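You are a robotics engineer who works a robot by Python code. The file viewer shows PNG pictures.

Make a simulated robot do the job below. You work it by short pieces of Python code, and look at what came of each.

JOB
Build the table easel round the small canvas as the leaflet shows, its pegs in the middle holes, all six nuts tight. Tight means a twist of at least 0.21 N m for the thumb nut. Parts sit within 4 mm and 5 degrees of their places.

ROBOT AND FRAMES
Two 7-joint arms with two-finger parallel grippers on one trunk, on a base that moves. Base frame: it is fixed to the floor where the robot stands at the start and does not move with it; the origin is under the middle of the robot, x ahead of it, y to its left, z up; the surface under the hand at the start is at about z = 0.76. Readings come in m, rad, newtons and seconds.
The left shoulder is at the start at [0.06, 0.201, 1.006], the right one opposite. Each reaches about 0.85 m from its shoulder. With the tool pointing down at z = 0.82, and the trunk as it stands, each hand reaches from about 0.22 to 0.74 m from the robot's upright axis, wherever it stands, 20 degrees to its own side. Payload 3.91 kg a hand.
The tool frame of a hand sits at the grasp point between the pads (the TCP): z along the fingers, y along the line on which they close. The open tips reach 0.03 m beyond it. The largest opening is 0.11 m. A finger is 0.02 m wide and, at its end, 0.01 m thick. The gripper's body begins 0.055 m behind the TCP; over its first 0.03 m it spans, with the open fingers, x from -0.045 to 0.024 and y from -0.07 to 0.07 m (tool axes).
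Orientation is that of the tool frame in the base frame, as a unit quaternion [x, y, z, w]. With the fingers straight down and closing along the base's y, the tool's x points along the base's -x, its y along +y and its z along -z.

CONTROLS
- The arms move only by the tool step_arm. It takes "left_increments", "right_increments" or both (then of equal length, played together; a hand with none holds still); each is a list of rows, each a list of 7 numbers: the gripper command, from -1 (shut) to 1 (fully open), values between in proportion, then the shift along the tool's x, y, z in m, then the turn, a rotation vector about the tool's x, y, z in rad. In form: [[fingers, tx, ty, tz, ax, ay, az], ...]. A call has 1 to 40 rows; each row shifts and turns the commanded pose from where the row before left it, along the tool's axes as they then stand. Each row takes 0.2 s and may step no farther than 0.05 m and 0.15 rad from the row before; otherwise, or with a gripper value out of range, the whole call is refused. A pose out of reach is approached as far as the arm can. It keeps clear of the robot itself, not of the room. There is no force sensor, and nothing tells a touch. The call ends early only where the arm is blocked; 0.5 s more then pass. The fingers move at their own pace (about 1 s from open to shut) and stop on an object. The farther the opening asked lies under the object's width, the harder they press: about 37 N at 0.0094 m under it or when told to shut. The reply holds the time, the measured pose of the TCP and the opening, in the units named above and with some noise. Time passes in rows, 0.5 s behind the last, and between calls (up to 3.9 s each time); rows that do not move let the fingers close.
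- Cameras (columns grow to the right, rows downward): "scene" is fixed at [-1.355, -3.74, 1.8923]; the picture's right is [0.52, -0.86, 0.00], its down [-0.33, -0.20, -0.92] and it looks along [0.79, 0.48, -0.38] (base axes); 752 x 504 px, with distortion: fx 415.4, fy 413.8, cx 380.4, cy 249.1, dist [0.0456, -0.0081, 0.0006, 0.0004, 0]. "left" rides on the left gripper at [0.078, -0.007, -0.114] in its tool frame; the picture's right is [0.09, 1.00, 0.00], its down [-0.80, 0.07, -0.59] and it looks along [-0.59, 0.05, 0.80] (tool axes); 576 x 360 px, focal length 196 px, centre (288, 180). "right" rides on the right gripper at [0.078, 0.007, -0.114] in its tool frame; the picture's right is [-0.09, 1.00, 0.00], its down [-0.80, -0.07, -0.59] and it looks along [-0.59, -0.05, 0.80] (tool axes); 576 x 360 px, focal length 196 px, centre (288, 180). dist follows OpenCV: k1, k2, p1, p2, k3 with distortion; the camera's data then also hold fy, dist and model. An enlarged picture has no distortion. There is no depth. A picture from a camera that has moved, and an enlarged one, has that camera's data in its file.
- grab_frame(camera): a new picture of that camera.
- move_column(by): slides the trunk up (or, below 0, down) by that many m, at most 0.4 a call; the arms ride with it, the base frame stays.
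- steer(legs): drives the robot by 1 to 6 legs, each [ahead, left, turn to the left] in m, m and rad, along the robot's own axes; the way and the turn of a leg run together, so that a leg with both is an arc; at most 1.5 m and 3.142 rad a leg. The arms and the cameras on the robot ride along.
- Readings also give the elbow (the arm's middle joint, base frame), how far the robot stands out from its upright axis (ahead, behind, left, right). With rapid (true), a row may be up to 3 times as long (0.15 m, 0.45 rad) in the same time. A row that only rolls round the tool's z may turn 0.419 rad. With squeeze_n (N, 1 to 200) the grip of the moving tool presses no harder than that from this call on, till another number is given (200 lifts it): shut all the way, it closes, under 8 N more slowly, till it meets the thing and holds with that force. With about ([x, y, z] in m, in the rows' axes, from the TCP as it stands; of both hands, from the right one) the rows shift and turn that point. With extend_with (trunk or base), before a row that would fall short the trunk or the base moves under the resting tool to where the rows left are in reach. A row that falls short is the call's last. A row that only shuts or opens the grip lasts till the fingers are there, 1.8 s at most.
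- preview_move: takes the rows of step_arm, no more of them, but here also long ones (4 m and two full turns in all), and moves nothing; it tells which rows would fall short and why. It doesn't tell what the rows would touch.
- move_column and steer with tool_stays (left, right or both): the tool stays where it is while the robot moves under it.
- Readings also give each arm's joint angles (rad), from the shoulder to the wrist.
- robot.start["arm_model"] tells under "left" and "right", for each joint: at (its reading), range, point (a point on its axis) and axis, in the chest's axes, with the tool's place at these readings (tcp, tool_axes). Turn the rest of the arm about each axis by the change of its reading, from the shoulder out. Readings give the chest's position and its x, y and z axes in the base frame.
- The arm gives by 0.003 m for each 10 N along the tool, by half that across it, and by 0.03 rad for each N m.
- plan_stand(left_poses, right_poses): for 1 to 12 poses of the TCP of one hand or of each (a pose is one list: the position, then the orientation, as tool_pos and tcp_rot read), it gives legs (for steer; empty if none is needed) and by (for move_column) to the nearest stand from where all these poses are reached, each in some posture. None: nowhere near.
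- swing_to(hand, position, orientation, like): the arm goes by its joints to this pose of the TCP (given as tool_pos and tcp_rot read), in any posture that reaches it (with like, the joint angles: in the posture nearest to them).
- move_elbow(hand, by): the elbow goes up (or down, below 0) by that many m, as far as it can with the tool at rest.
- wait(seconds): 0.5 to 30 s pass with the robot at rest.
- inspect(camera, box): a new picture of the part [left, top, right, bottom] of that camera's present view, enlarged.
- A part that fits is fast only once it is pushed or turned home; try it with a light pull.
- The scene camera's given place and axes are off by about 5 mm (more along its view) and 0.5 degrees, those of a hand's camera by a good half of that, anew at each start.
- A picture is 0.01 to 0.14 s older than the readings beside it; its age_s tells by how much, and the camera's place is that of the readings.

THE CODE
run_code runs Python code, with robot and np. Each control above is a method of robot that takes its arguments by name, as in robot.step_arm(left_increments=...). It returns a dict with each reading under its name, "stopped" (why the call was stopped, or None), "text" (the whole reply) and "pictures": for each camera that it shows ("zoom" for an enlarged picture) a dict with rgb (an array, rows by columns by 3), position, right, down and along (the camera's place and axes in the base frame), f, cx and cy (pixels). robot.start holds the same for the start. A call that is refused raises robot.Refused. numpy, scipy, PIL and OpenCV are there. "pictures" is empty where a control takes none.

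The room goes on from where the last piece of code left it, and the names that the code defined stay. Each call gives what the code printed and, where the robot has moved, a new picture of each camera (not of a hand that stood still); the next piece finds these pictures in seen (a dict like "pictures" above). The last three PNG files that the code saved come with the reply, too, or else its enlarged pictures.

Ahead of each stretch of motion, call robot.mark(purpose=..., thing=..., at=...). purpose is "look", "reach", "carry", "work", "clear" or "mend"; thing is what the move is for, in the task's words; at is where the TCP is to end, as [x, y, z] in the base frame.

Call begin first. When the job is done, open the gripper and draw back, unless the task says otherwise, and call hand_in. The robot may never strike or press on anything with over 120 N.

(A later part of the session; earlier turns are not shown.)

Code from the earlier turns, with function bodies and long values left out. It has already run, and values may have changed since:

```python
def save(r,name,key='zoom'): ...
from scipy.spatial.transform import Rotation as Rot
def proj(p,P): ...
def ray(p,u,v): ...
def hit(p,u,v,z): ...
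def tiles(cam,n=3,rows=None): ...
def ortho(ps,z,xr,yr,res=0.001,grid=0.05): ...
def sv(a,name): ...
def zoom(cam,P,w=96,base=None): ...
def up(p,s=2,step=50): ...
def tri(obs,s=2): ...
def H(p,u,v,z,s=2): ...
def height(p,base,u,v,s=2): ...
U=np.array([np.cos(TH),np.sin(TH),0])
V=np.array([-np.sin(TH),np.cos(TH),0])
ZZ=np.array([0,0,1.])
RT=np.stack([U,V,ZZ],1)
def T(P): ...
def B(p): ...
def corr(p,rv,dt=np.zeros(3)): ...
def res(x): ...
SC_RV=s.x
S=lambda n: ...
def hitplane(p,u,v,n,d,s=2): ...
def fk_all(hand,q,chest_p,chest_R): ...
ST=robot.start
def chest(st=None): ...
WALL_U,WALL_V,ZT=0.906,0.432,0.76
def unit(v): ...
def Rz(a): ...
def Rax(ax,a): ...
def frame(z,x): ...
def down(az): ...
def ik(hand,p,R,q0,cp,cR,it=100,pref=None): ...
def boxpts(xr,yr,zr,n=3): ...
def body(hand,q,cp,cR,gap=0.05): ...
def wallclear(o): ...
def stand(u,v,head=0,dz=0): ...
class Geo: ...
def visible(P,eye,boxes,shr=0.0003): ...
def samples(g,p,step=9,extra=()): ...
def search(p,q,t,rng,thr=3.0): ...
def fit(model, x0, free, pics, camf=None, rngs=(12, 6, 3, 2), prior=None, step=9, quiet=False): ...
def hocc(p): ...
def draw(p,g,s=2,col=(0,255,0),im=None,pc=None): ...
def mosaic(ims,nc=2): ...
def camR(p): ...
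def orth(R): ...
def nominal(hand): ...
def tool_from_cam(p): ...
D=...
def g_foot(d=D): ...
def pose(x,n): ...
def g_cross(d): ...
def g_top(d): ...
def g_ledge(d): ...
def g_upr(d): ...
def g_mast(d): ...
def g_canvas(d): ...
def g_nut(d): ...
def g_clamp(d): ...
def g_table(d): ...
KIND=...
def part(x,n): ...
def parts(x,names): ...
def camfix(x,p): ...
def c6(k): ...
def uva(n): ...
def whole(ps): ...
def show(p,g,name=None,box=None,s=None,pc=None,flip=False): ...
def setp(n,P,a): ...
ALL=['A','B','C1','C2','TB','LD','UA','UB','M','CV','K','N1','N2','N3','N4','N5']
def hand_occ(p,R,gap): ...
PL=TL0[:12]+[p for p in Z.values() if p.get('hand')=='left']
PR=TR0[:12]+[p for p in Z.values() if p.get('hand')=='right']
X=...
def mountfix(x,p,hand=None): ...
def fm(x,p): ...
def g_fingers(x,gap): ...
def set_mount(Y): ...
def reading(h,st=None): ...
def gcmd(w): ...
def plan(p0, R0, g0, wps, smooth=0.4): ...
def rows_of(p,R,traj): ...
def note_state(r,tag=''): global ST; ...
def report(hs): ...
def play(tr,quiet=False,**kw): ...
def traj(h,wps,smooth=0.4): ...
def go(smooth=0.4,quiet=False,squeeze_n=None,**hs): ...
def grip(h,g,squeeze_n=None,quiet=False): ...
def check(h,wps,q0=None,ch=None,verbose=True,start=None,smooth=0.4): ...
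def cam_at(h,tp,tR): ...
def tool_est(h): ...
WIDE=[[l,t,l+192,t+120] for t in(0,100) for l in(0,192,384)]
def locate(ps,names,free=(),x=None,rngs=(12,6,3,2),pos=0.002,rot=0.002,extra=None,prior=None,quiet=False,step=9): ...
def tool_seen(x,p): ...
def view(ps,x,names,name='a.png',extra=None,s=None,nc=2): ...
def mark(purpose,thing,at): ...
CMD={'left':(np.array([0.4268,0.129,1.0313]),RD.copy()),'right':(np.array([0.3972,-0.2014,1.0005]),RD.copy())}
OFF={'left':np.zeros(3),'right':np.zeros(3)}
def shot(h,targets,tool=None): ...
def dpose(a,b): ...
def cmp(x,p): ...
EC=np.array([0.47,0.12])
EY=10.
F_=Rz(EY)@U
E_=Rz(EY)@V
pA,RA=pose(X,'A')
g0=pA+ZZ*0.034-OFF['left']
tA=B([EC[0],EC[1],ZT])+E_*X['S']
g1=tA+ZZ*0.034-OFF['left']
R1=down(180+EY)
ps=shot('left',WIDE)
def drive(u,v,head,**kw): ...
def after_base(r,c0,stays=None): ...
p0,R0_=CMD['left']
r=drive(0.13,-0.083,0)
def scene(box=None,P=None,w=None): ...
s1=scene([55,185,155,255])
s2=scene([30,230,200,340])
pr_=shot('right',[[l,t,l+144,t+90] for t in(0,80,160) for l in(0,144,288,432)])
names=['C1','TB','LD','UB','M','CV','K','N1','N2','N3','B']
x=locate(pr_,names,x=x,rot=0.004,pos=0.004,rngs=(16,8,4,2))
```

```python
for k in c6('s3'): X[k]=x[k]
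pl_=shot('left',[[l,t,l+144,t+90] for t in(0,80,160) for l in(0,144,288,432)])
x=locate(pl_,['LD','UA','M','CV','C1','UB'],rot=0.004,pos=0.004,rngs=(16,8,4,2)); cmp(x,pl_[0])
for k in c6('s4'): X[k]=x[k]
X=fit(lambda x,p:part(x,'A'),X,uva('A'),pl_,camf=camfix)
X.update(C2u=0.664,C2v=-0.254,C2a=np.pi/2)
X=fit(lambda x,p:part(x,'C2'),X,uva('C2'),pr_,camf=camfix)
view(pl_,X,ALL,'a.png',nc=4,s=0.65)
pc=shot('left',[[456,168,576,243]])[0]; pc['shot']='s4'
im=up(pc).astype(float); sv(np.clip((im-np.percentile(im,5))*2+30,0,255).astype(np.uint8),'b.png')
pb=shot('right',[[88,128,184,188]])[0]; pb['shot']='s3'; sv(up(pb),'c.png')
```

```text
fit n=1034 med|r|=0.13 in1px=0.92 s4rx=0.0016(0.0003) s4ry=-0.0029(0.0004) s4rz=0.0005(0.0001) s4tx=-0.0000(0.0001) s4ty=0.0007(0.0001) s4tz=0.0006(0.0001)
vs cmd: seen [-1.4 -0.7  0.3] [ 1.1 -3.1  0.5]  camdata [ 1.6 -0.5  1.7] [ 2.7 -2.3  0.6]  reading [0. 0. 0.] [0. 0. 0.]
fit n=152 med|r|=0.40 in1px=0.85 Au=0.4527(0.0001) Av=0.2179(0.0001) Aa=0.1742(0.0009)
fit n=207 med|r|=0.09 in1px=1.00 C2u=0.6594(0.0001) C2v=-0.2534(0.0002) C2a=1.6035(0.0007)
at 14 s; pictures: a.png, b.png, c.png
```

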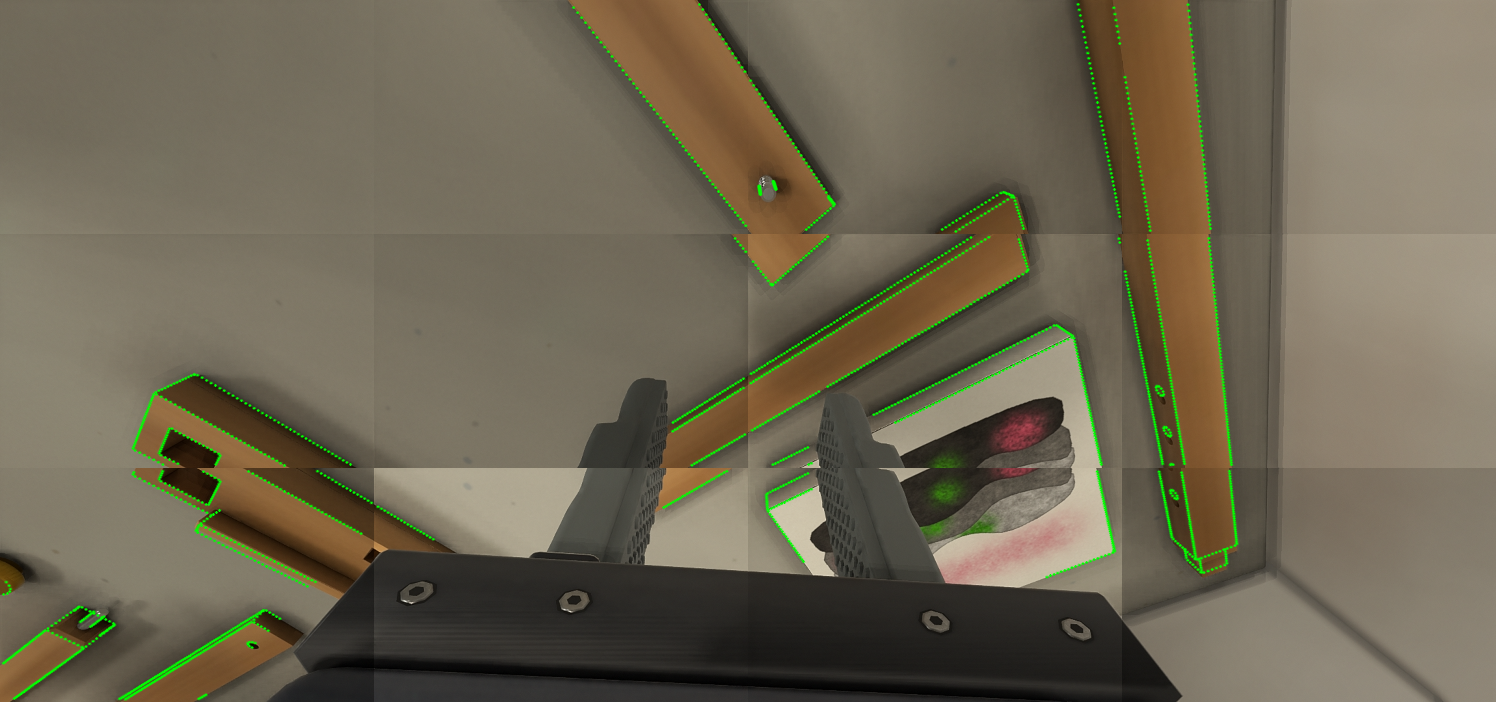

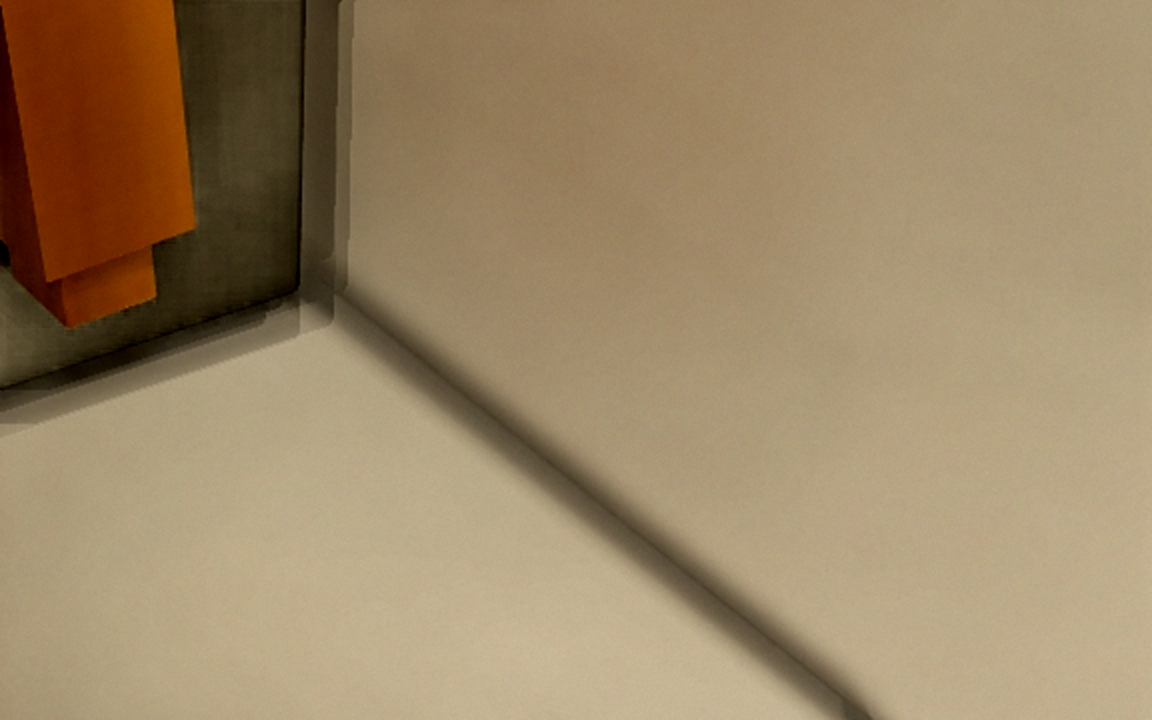

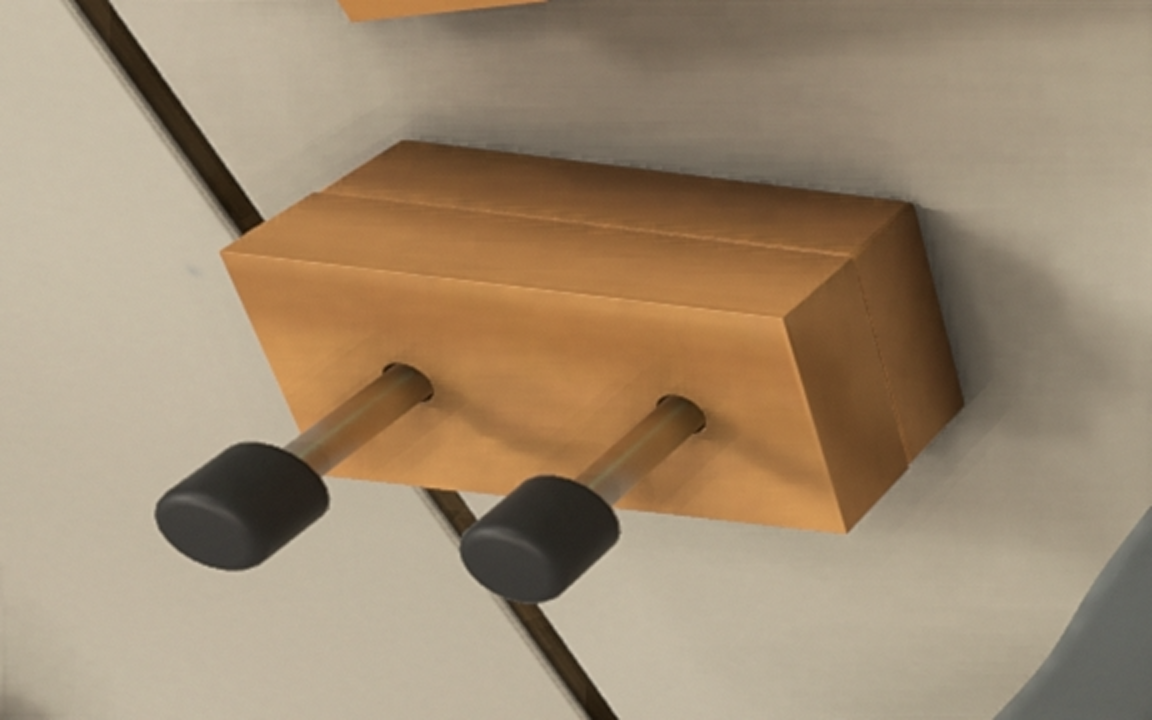

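```python
q=camfix(X,pc)
print('table corner',T(H(q,299,289,ZT)),T(H(q,0,388,ZT)),T(H(q,304,0,ZT)))
for uv in [(400,338),(830,688)]:
    print([T(hitplane(q,*uv,U,uu)).round(4).tolist() for uu in(0.905,0.91,0.915,0.925)])
q=camfix(X,pb)
a=H(q,403,140,ZT); b=H(q,914,204,ZT); c=H(q,965,403,ZT); print(T(a),T(b),T(c),height(q,a,220,252),height(q,b,784,318),height(q,b,852,258))
hb=height(q,b,784,318)[2]
k1=H(q,407,383,hb); k2=H(q,681,414,hb); print(T(k1),T(k2),height(q,k1,203,531),height(q,k2,507,563))
lib4=r'''
def g_block(d):
    g=Geo().add_box((-d['bL']/2,d['bL']/2),(-d['bW']/2,d['bW']/2),(0,d['bH']))
    return g
def g_peg(d):  # origin at the top of the head, z up along the peg
    return Geo().cylinder([0,0,-.001],[0,0,-d['gH']+.001],d['gR']).cylinder([0,0,-d['gH']-.004],[0,0,-d['gL']+.003],d['gr'])
KIND.update(BL=g_block,P1=g_peg,P2=g_peg)
'''
exec(lib4)
cc=T((a+c)/2); X.update(BLu=cc[0],BLv=cc[1],BLa=np.arctan2(*T(b-a)[[1,0]]),bL=np.linalg.norm(b-a),bW=np.linalg.norm(c-b),bH=hb-ZT)
X=fit(lambda x,p:part(x,'BL'),X,uva('BL')+['bL','bW','bH'],[pb]+pr_+PL,camf=camfix)
X['pF']=X['lF']; X['pH']=0.009
x=fit(lambda x,p:part(x,'LD'),X,['pF','pB','pH','pL'],pr_+pl_+PL,camf=camfix,rngs=(8,4,2)); X=x
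X['uTL']=0.02
X=fit(lambda x,p:parts(x,['UA','UB']),X,['uTL','uT','uL','uH','uD','uh']+uva('UA')+uva('UB'),pr_+pl_+PL+PR+[pc],camf=camfix,rngs=(8,4,2),step=5)
```

```text
table corner [0.9041 0.4309 0.76  ] [0.9042 0.3816 0.76  ] [0.8304 0.4307 0.76  ]
[[0.905, 0.4358, 0.7749], [0.91, 0.4383, 0.7717], [0.915, 0.4408, 0.7685], [0.925, 0.4459, 0.7621]]
[[0.905, 0.4349, 0.8485], [0.91, 0.4374, 0.8463], [0.915, 0.4399, 0.8441], [0.925, 0.4449, 0.8396]]
[ 0.5623 -0.6108  0.76  ] [ 0.5817 -0.5343  0.76  ] [ 0.6188 -0.5435  0.76  ] [ 0.6644 -0.4976  0.7993] [ 0.6697 -0.4188  0.7986] [ 0.6697 -0.4188  0.7791]
[ 0.5864 -0.5976  0.7986] [ 0.596  -0.5588  0.7986] [ 0.6855 -0.4804  0.8398] [ 0.6879 -0.4405  0.8397]
fit n=429 med|r|=0.11 in1px=0.93 BLu=0.5909(0.0000) BLv=-0.5775(0.0001) BLa=1.3247(0.0011) bL=0.0795(0.0001) bW=0.0397(0.0001) bH=0.0390(0.0001)
fit n=895 med|r|=0.14 in1px=0.96 pF=-0.0179(0.0001) pB=-0.0107(0.0001) pH=0.0117(0.0001) pL=0.1684(0.0002)
fit n=2910 med|r|=0.11 in1px=0.96 uTL=0.0197(0.0002) uT=0.0137(0.0001) uL=0.2890(0.0001) uH=0.0829(0.0002) uD=0.0297(0.0002) uh=0.0043(0.0003) UAu=0.8481(0.0001) UAv=0.3892(0.0000) UAa=3.1859(0.0001) UBu=0.5252(0.0000) UBv=-0.5865(0.0001) UBa=1.5757(0.0001)
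at 14 s; pictures: none, as the robot has not moved
```

```python
WALL_U,WALL_V=0.908,0.436
OFF['left']=B([-0.0014,-0.0007,0.0003]); OFF['right']=B([-0.0018,0.0009,-0.0014])
def desire(h,p): return np.asarray(p)-OFF[h]
RgB=Rax(V,-14)@down(90)
tipB=B([X['Bu']+0.0007,X['Bv'],0.7705]); gB=tipB-0.03*RgB[:,2]
pre=desire('left',gB-0.05*RgB[:,2])
wp=[dict(p=pre+ZZ*0.02-U*0.04,R=RgB,v=0.2),dict(p=pre,v=0.1)]
check('left',wp+[dict(p=desire('left',gB))])
mark('reach','second foot of the easel',pre)
go(left=wp)
ps=shot('left',WIDE)
tb_edge=lambda x,p: (lambda g:(g.seg.append((B([0.9042,-0.6,ZT]),B([0.9042,0.43,ZT]))),g)[1])(Geo())
x=locate(ps,['B','CV','N1','LD'],uva('B'),rot=0.003)
cmp(x,ps[0]); view(ps,x,ALL,nc=3,extra=tb_edge)
```

```text
left rows 13 ik err 0.0002 wall 0.006 fing/back q end [ 0.04  1.35  0.13  0.48 -0.52  1.09 -1.44]
   every row is in reach
left t=18.1 T [0.8503 0.1203 0.8497] err mm [1.  0.4 1.9] rot mrad [ 6.4 -5.5  3.7] gap 0.0475 q [ 0.02  1.2   0.12  0.63 -0.52  1.1  -1.4 ]
fit n=336 med|r|=0.13 in1px=0.97 s7rx=-0.0003(0.0013) s7ry=0.0000(0.0012) s7rz=-0.0003(0.0005) s7tx=-0.0014(0.0002) s7ty=0.0006(0.0002) s7tz=0.0012(0.0002) Bu=0.8670(0.0001) Bv=0.1193(0.0001) Ba=1.5710(0.0008)
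vs cmd: seen [-2.7  0.1  1.5] [ 6.1 -5.4  3.4]  camdata [2.1 0.5 3.7] [ 5.9 -3.9  5.2]  reading [1.  0.4 1.9] [ 6.4 -5.5  3.7]
at 18 s; pictures: scene, left, a.png
```

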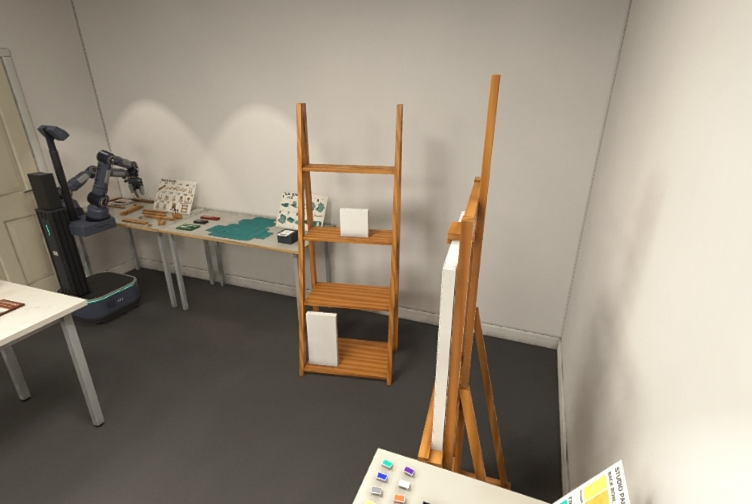

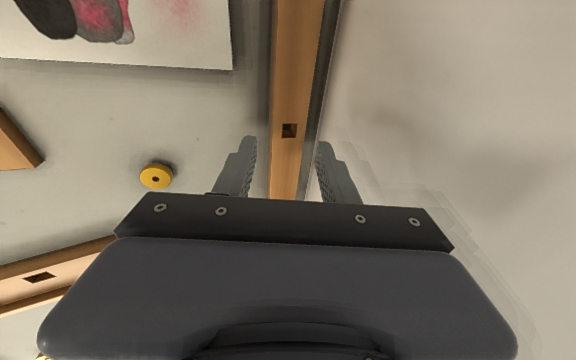

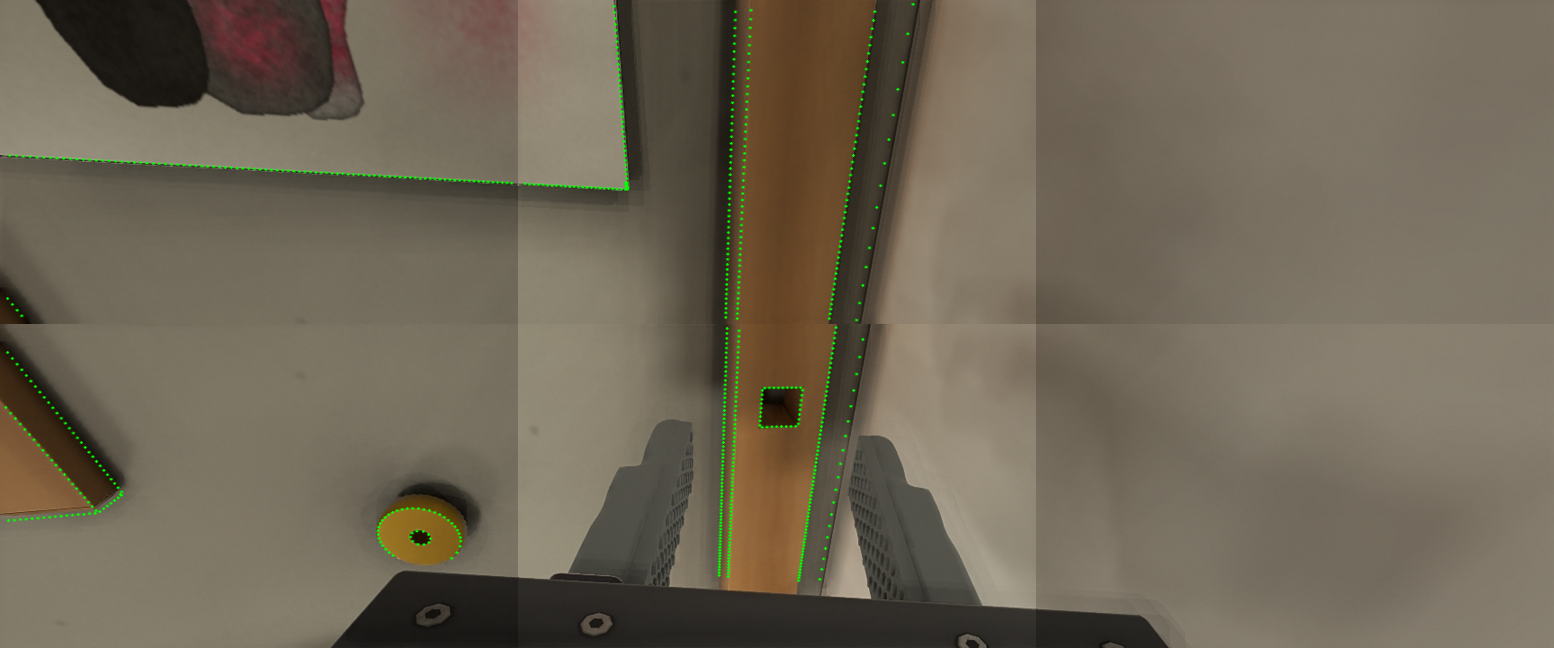

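```python
for k in uva('B')+c6('s7'): X[k]=x[k]
ROFF={'left':np.eye(3),'right':np.eye(3)}
def sync(x,p):
    h=p['hand']; tp,tR=tool_seen(x,p); OFF[h]=tp-p['cmd'][0]; ROFF[h]=tR@p['cmd'][1].T
def W(h,p,R=None,**kw):
    d=dict(p=np.asarray(p)-OFF[h],**kw)
    if R is not None: d['R']=ROFF[h].T@R
    return d
sync(x,ps[0])
tipB=B([X['Bu']+0.0007,X['Bv'],0.7705]); gB=tipB-0.03*RgB[:,2]
mark('reach','second foot of the easel',gB)
go(left=[W('left',gB,RgB,v=0.06)])
grip('left',0.0)
up1=gB+ZZ*0.05-U*0.03
mark('carry','second foot of the easel',up1)
go(left=[W('left',gB+ZZ*0.015-U*0.004,v=0.06),W('left',up1,v=0.12)])
ps=shot('left',WIDE)
def inhand(x,p,n,kind=None):
    tp,tR=tool_from_cam(camfix(x,p)); k=n+'h'
    return (kind or KIND[n])(x).at(*held_pose(x,n,tp,tR))
def held_pose(x,n,tp,tR):
    k=n+'h'; return tp+tR@np.array([x[k+'tx'],x[k+'ty'],x[k+'tz']]), tR@Rot.from_rotvec([x[k+'rx'],x[k+'ry'],x[k+'rz']]).as_matrix()@HR[n]
HR={}
def set_held(x,n,tp,tR,pp=None):
    p,R=pp or pose(x,n); HR[n]=tR.T@R; x.update(zip(c6(n+'h'),[0,0,0]+list(tR.T@(p-tp))))
x=dict(X); set_held(x,'B',gB,RgB)
x=fit(lambda x,p:inhand(x,p,'B'),x,c6('Bh'),ps,rngs=(20,12,6,3,2),prior={k:0.2 for k in c6('Bh')})
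view(ps,x,['CV','N1','M','LD'],nc=3,extra=lambda x,p:inhand(x,p,'B'))
```

```text
left t=19.8 T [0.8644 0.1191 0.7984] err mm [ 1.2 -0.1  0.3] rot mrad [ 3.7 -5.7  1.5] gap 0.0475 q [ 0.04  1.34  0.12  0.49 -0.52  1.09 -1.44]
left t=20.9 T [0.8644 0.1203 0.7995] err mm [1.2 1.1 1.4] rot mrad [ 5.2 -4.4  1.7] gap 0.0352 q [ 0.04  1.35  0.13  0.47 -0.52  1.1  -1.44]
left t=22.4 T [0.8338 0.12   0.8492] err mm [0.6 0.8 1.1] rot mrad [ 5.2 -4.4  1.7] gap 0.0342 q [ 0.02  1.13  0.11  0.77 -0.52  1.04 -1.37]
fit n=169 med|r|=0.39 in1px=0.87 Bhrx=-0.1623(0.0030) Bhry=0.0196(0.0049) Bhrz=-0.0038(0.0007) Bhtx=0.0005(0.0002) Bhty=-0.0014(0.0001) Bhtz=0.0419(0.0003)
at 22 s; pictures: scene, left, a.png
```

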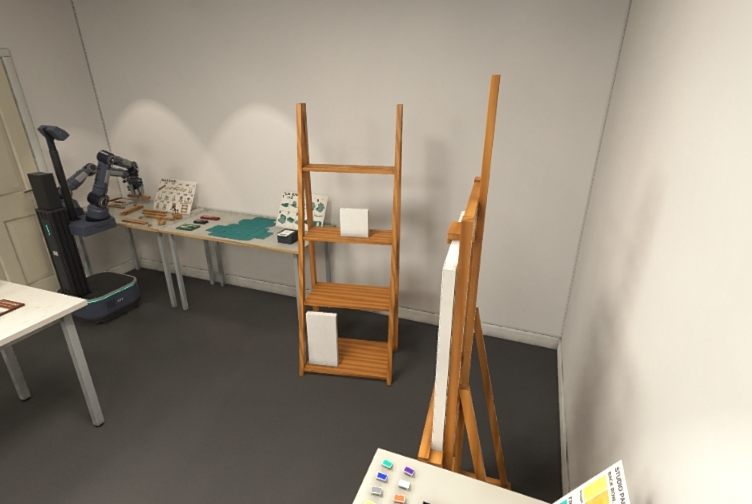

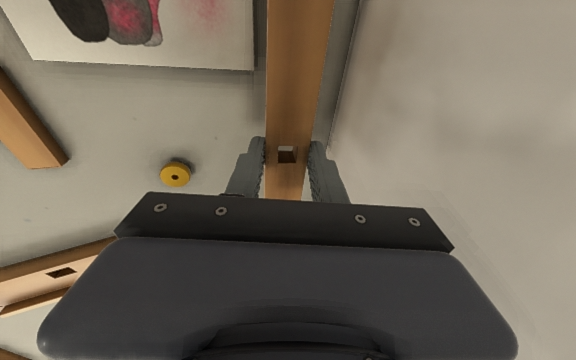

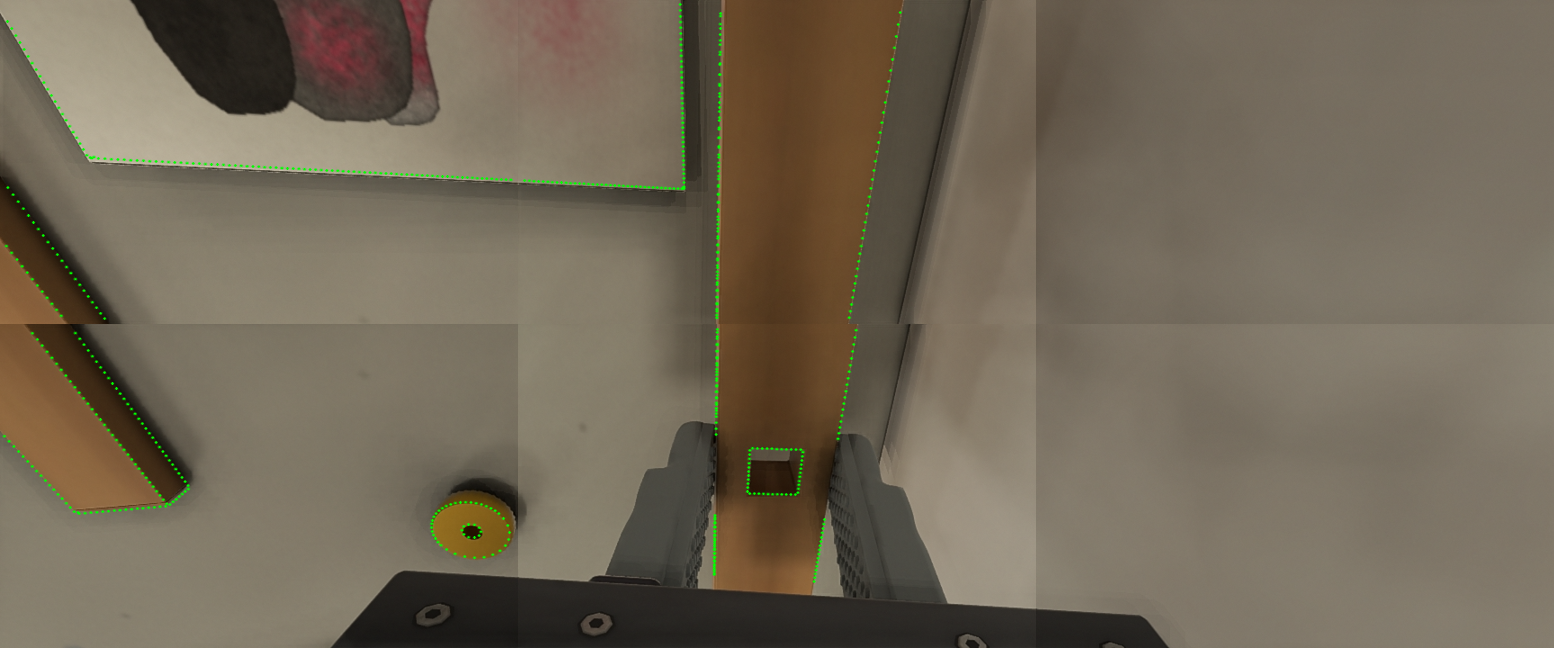

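```python
XB=x
a=scene([160,180,215,222]); sv(up(a,1.5),'a.png')
pz=shot('left',[[0,260,160,360]])[0]; sv(up(pz),'b.png')
a2=scene([120,180,175,217]); sv(up(a2,1.5),'c.png')
```

```text
at 22 s; pictures: a.png, b.png, c.png
```

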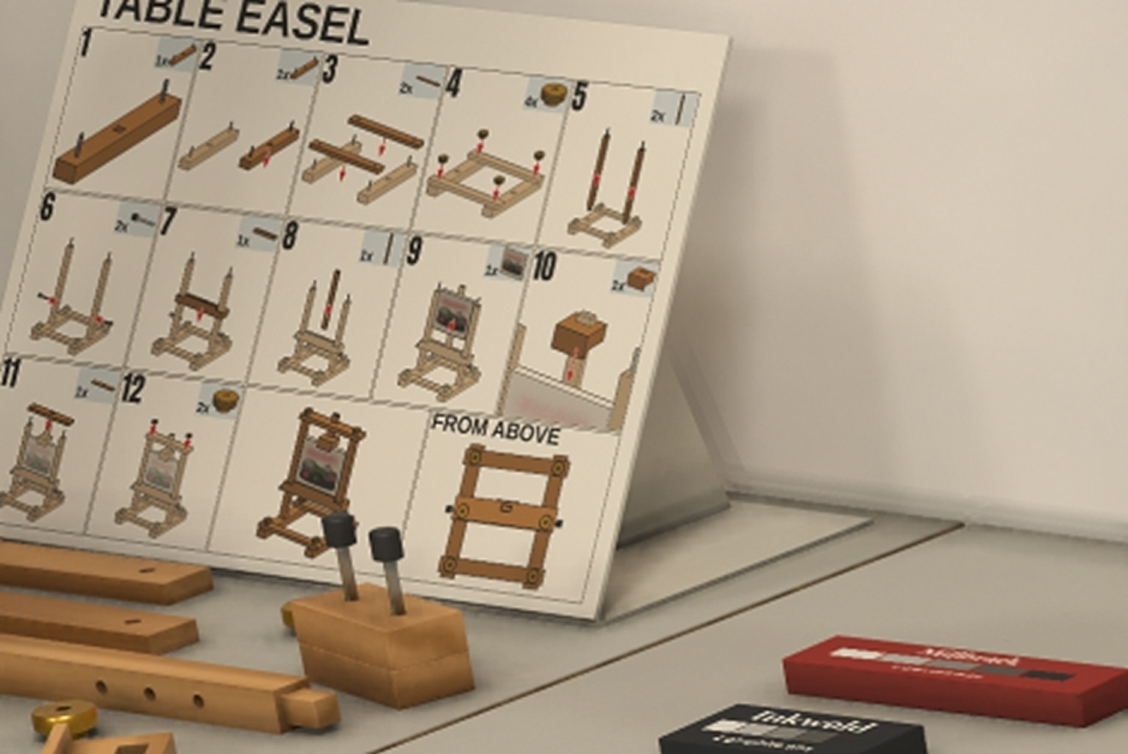

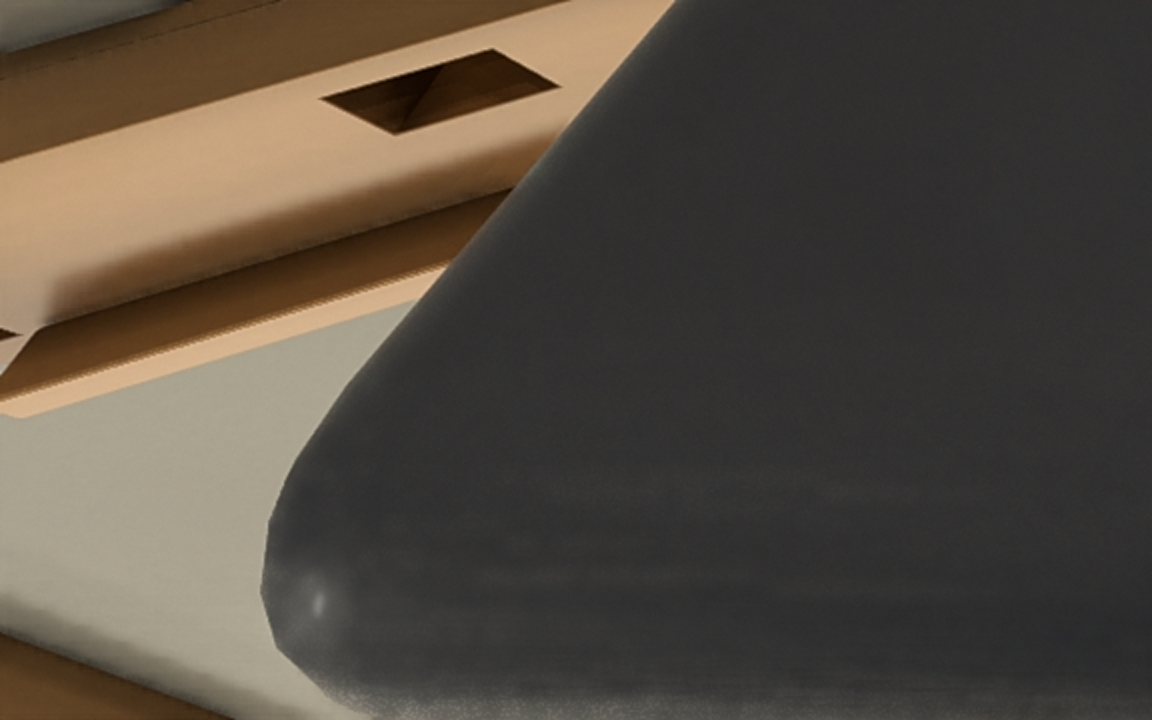

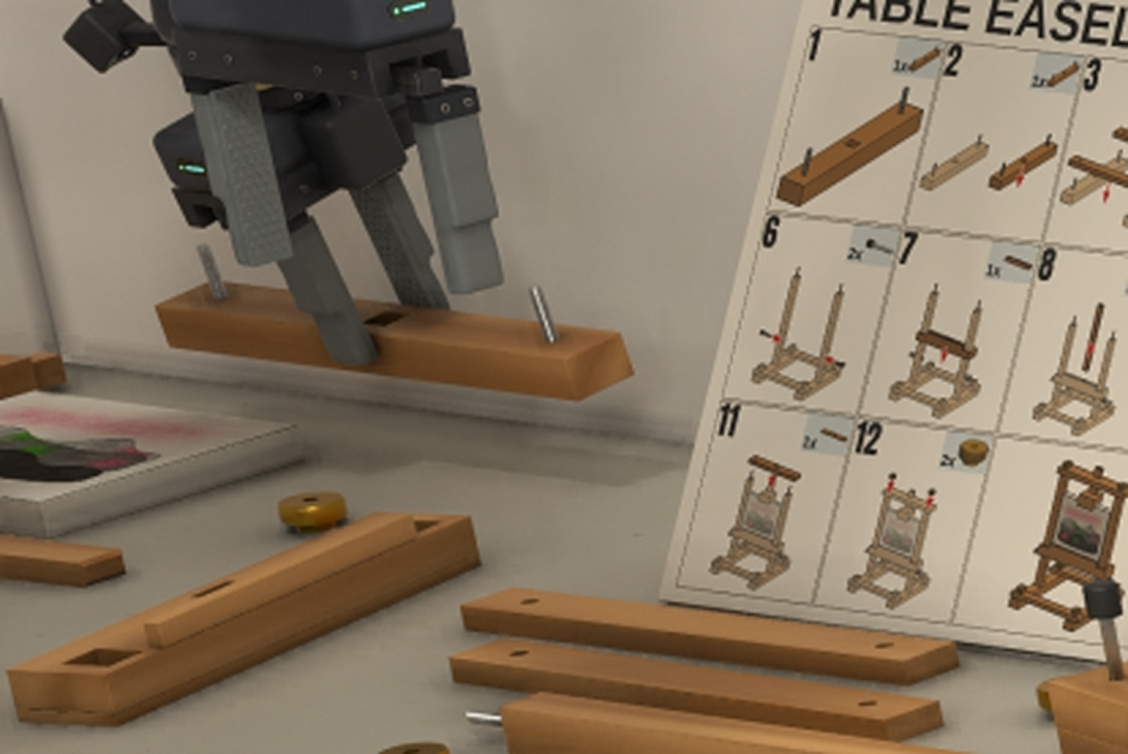

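```python
for k in c6('Bh'): X[k]=XB[k]
def tool_for(x,n,p,R):
    hp,hR=held_pose(x,n,np.zeros(3),np.eye(3)); tR=R@hR.T; return p-tR@hp,tR
def footB_target(x):
    pA,RA=pose(x,'A'); return pA-2*x['S']*RA[:,1], Rz(180)@RA
tp,tR=tool_for(X,'B',*footB_target(X))
p0,R0_=CMD['left']
wp=[dict(p=B([0.755,0.10,0.868]),R=Rz(12)@R0_),W('left',tp+ZZ*0.06+U*0.01,tR),W('left',tp+ZZ*0.014,tR,v=0.1)]
check('left',wp)
mark('carry','second foot of the easel',tp)
go(left=wp)
ps=shot('left',WIDE+[[384,30,576,150]])
x=locate(ps,['A','LD'],rot=0.003)
cmp(x,ps[0])
x=fit(lambda x,p:inhand(x,p,'B'),x,c6('Bh'),ps,camf=camfix,rngs=(12,6,3,2),prior={k:0.2 for k in c6('Bh')})
view(ps[:6],x,['A','CV','N1','M','LD','TB'],nc=3,extra=lambda x,p:inhand(x,p,'B'))
```

```text
left rows 18 ik err 0.0001 wall 0.044 hous/back q end [-0.67  0.74 -0.4   2.07 -0.26  0.54  0.77]
   every row is in reach
left t=26.5 T [0.4912 0.0209 0.815 ] err mm [1.2 1.5 0.7] rot mrad [ 0.1 -3.2  1.5] gap 0.0342 q [-0.68  0.73 -0.41  2.08 -0.27  0.55  0.78]
fit n=540 med|r|=0.26 in1px=0.96 s10rx=0.0013(0.0004) s10ry=-0.0013(0.0005) s10rz=-0.0008(0.0003) s10tx=0.0007(0.0001) s10ty=0.0005(0.0001) s10tz=-0.0014(0.0001)
vs cmd: seen [-1.8  0.5  0.3] [ 1.1 -4.7  0.7]  camdata [ 1.1  1.5 -0.1] [ 3.6 -2.3  2.1]  reading [1.2 1.5 0.7] [ 0.1 -3.2  1.5]
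fit n=167 med|r|=0.44 in1px=0.88 Bhrx=-0.1692(0.0030) Bhry=-0.0428(0.0057) Bhrz=-0.0019(0.0008) Bhtx=-0.0010(0.0002) Bhty=-0.0013(0.0001) Bhtz=0.0418(0.0003)
at 26 s; pictures: scene, left, a.png
```

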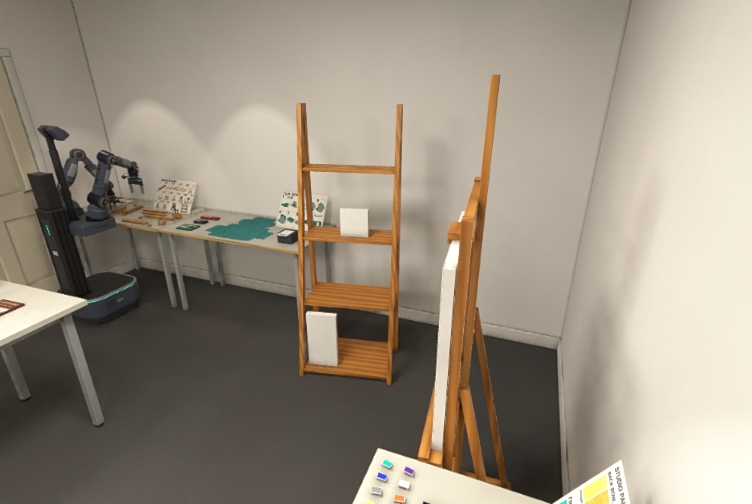

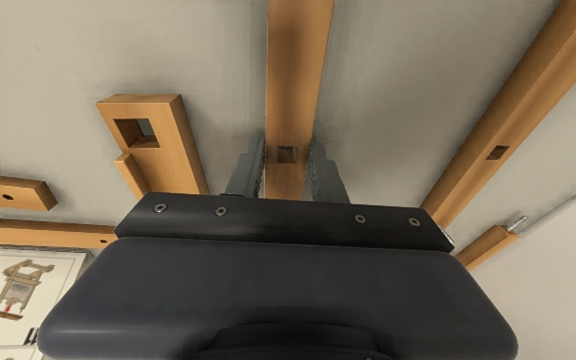

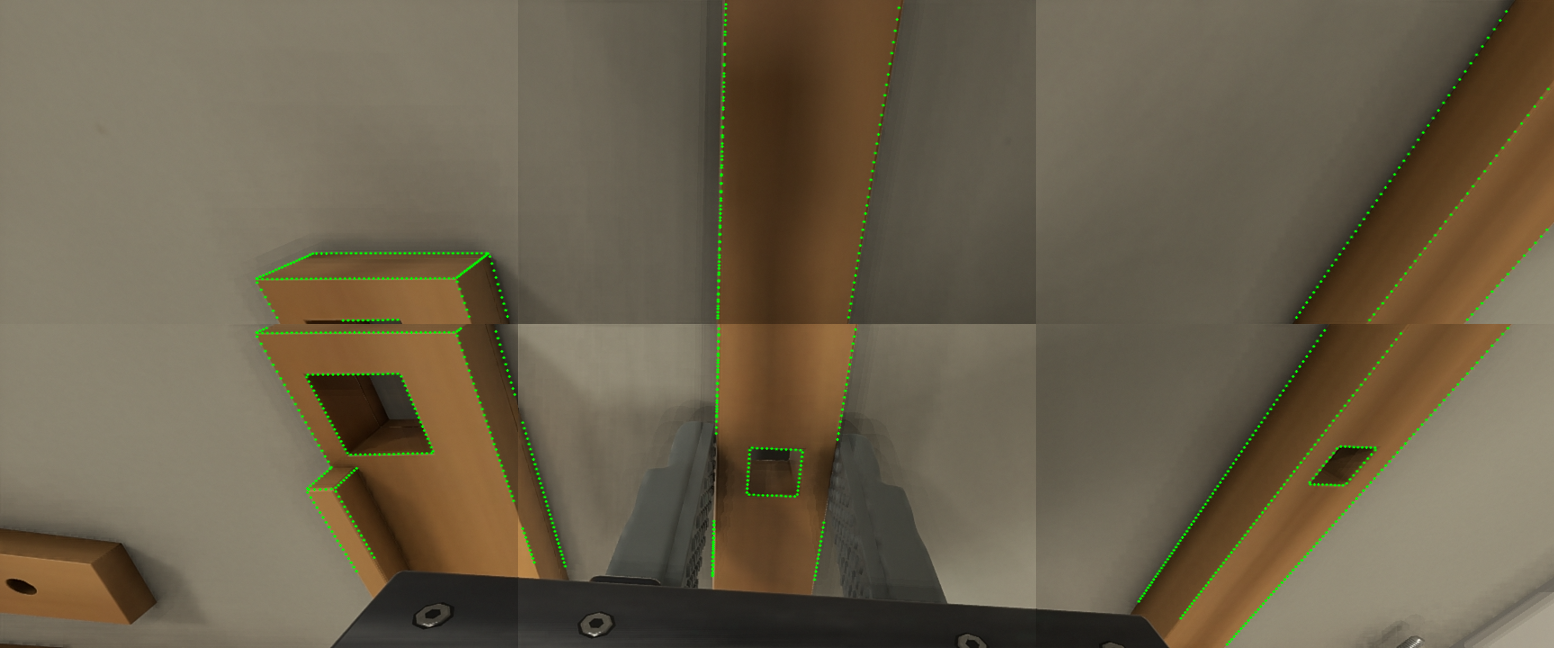

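```python
def g_foot(d=D):
    L,Wd,Hh,m=d['fL']/2,d['fW']/2,d['fH'],d['fM']/2
    g=Geo().add_box((-L,L),(-Wd,Wd),(0,Hh)); g.box=[]
    g.add_box((-L,-m),(-Wd,Wd),(0,Hh),False).add_box((m,L),(-Wd,Wd),(0,Hh),False).add_box((-m-.002,m+.002),(m,Wd),(0,Hh),False).add_box((-m-.002,m+.002),(-Wd,-m),(0,Hh),False)
    g.rect((-m,m),(-m,m),Hh).rect((-m,m),(-m,m),0)
    for sg in(1,-1): g.cylinder([sg*d['fS'],0,Hh+.001],[sg*d['fS'],0,Hh+d['fT']-.002],0.003)
    return g
KIND['A']=KIND['B']=g_foot
pA=pose(X,'A')[0]; pBt=footB_target(X)[0]
pl2=shot('left',[(pBt+ZZ*0.035,96),(pBt+ZZ*0.035-F_*0.05,96),(pA+ZZ*0.02,96)])
for p in pl2: p['shot']=ps[0]['shot']
pr2=shot('right',[(pBt+ZZ*0.03+F_*s,96) for s in(-0.06,0.02,0.1)]+[(pA+ZZ*0.02+F_*s,96) for s in(-0.04,0.09)]+[[0,0,192,120],[192,0,384,120],[192,100,384,220],[384,100,576,220]])
x=locate(pr2,['LD','C1','C2','UB','K','N2','N3','TB'],x=x,rot=0.003); cmp(x,pr2[0])
tp,tR=tool_seen(x,ps[0]); hp,hR=held_pose(x,'B',tp,tR)
def setpose(x,n,p,R):
    t=T(p); Q=RT.T@R; a=np.arctan2(Q[1,0]-Q[0,1],Q[0,0]+Q[1,1]); rv=Rot.from_matrix(Rz(-np.degrees(a))@Q).as_rotvec()
    x.update({n+'u':t[0],n+'v':t[1],n+'z':t[2],n+'a':a+rv[2],n+'r':rv[0],n+'p':rv[1]})
def flat(x,n):
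    for k in'zrp': x.pop(n+k,None)
def six(n): return [n+k for k in'uvzarp']
setpose(x,'B',hp,hR); x['Bp']=0
x=locate(ps+pl2+pr2,['A','B','LD','C1','C2','UB','K','N2','N3'],six('B')+uva('A'),x=x,rngs=(10,5,3,2))
view(pl2+pr2[:5],x,['A','B','LD'],nc=3)
```

```text
not in view 702.6742223386132 -40.299536650450534
fit n=983 med|r|=0.18 in1px=0.95 s12rx=0.0004(0.0004) s12ry=0.0004(0.0007) s12rz=-0.0016(0.0002) s12tx=-0.0009(0.0003) s12ty=-0.0003(0.0002) s12tz=0.0002(0.0001)
vs cmd: seen [-2.8  0.7 -1.2] [ 2.5  0.1 -1.6]  camdata [-1.5 -0.5 -2.9] [ 4.  -1.4 -1.6]  reading [ 0.  -0.3 -0.2] [ 2.  -0.2 -0. ]
fit n=2382 med|r|=0.23 in1px=0.91 s10rx=0.0023(0.0004) s10ry=0.0002(0.0006) s10rz=-0.0005(0.0004) s10tx=0.0011(0.0001) s10ty=0.0002(0.0001) s10tz=-0.0016(0.0001) s12rx=0.0001(0.0003) s12ry=-0.0001(0.0005) s12rz=-0.0017(0.0002) s12tx=-0.0012(0.0002) s12ty=-0.0002(0.0002) s12tz=0.0003(0.0001) Bu=0.4889(0.0001) Bv=0.0216(0.0001) Bz=0.7721(0.0001) Ba=-2.9754(0.0005) Br=0.0214(0.0010) Bp=0.0103(0.0008) Au=0.4528(0.0001) Av=0.2179(0.0002) Aa=0.1729(0.0011)
at 26 s; pictures: a.png
```

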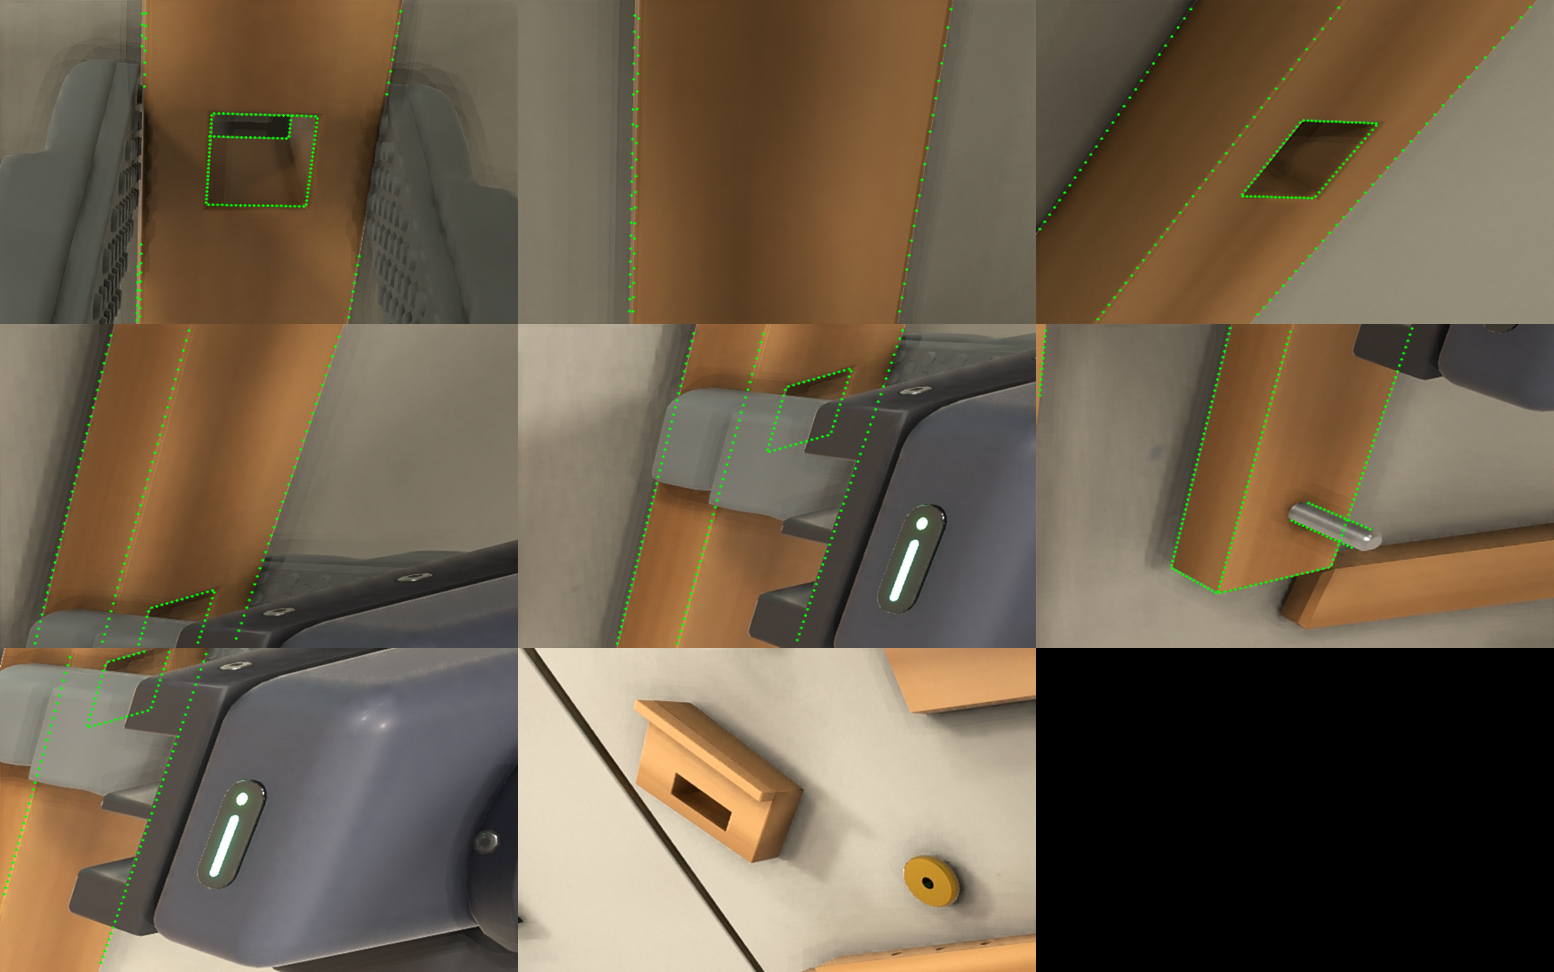

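```python
_shot0=shot
def shot(h,targets,tool=None,same=None):
    o='left' if h=='right' else 'right'
    out=_shot0(h,targets,tool)
    for p in out:
        p['other']=(tool_est(o),ST[o+'_finger_gap'])
        if same: p.update({k:same[k] for k in('shot','position','right','down','along')})
    return out
def hocc(p):
    if 'hand' not in p: return []
    b=hand_occ(*tool_from_cam(p),p['gap']).box
    if 'other' in p:
        (tp,tR),g=p['other']; b=b+hand_occ(tp,tR,g).box+Geo().add_box((-.047,.042),(-.045,.045),(-.25,-.105),False).add_box((-.047,0),(-.025,.025),(-.105,-.055),False).add_box((.03,.108),(-.025,.025),(-.147,-.10),False).at(tp,tR).box
    return b
def deliver(h,cur,tgt,**kw):
    Q=tgt[1]@cur[1].T; p,R=CMD[h]; return dict(p=tgt[0]+Q@(p-cur[0]),R=Q@R,**kw)
def lift(pz,dz): return pz[0]+ZZ*dz,pz[1]
X=x; cur=pose(X,'B'); tg=footB_target(X)
mark('carry','second foot of the easel',deliver('left',cur,tg)['p'])
go(left=[deliver('left',cur,lift(tg,0.005),v=0.03,t=0.3),deliver('left',cur,lift(tg,-0.0005),v=0.015)])
ps=shot('left',WIDE+[(pBt+ZZ*0.022,96),(pA+ZZ*0.02,96)])
pr2=shot('right',[(pBt+ZZ*0.02+F_*s,96) for s in(-0.06,0.02,0.1)]+[[0,0,192,120],[192,0,384,120],[192,100,384,220],[384,100,576,220]])
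x=dict(X); setpose(x,'B',*tg)
x=locate(ps+pr2,['A','B','LD','C1','C2','UB','K','N2','N3'],six('B')+uva('A'),x=x,rngs=(10,5,3,2))
cmp(x,ps[0]); print('B minus target',dpose(pose(x,'B'),footB_target(x)))
view(ps[4:]+pr2[:2],x,['A','B','LD'],nc=3)
```

```text
left t=27.7 T [0.4893 0.018  0.8037] err mm [ 0.4 -0.6  2.1] rot mrad [ 0.9 -7.6  3.3] gap 0.0342 q [-0.69  0.77 -0.41  2.07 -0.26  0.53  0.79]
fit n=2117 med|r|=0.22 in1px=0.91 s13rx=-0.0013(0.0004) s13ry=-0.0008(0.0006) s13rz=-0.0011(0.0004) s13tx=0.0011(0.0001) s13ty=0.0005(0.0001) s13tz=-0.0000(0.0001) s14rx=0.0003(0.0003) s14ry=-0.0003(0.0005) s14rz=-0.0013(0.0001) s14tx=-0.0012(0.0002) s14ty=-0.0004(0.0002) s14tz=0.0002(0.0001) Bu=0.4871(0.0001) Bv=0.0215(0.0001) Bz=0.7614(0.0001) Ba=-2.9639(0.0006) Br=-0.0098(0.0013) Bp=0.0008(0.0008) Au=0.4527(0.0001) Av=0.2179(0.0002) Aa=0.1722(0.0013)
vs cmd: seen [-1.5  0.1  1.5] [-0.4 -8.1  2.2]  camdata [1.4 1.8 2.1] [ 1.  -8.9  4.2]  reading [ 0.4 -0.6  2.1] [ 0.9 -7.6  3.3]
B minus target (array([ 0.3, -0. ,  1.4]), array([9.8, 0.9, 5.5]))
at 28 s; pictures: scene, left, a.png
```

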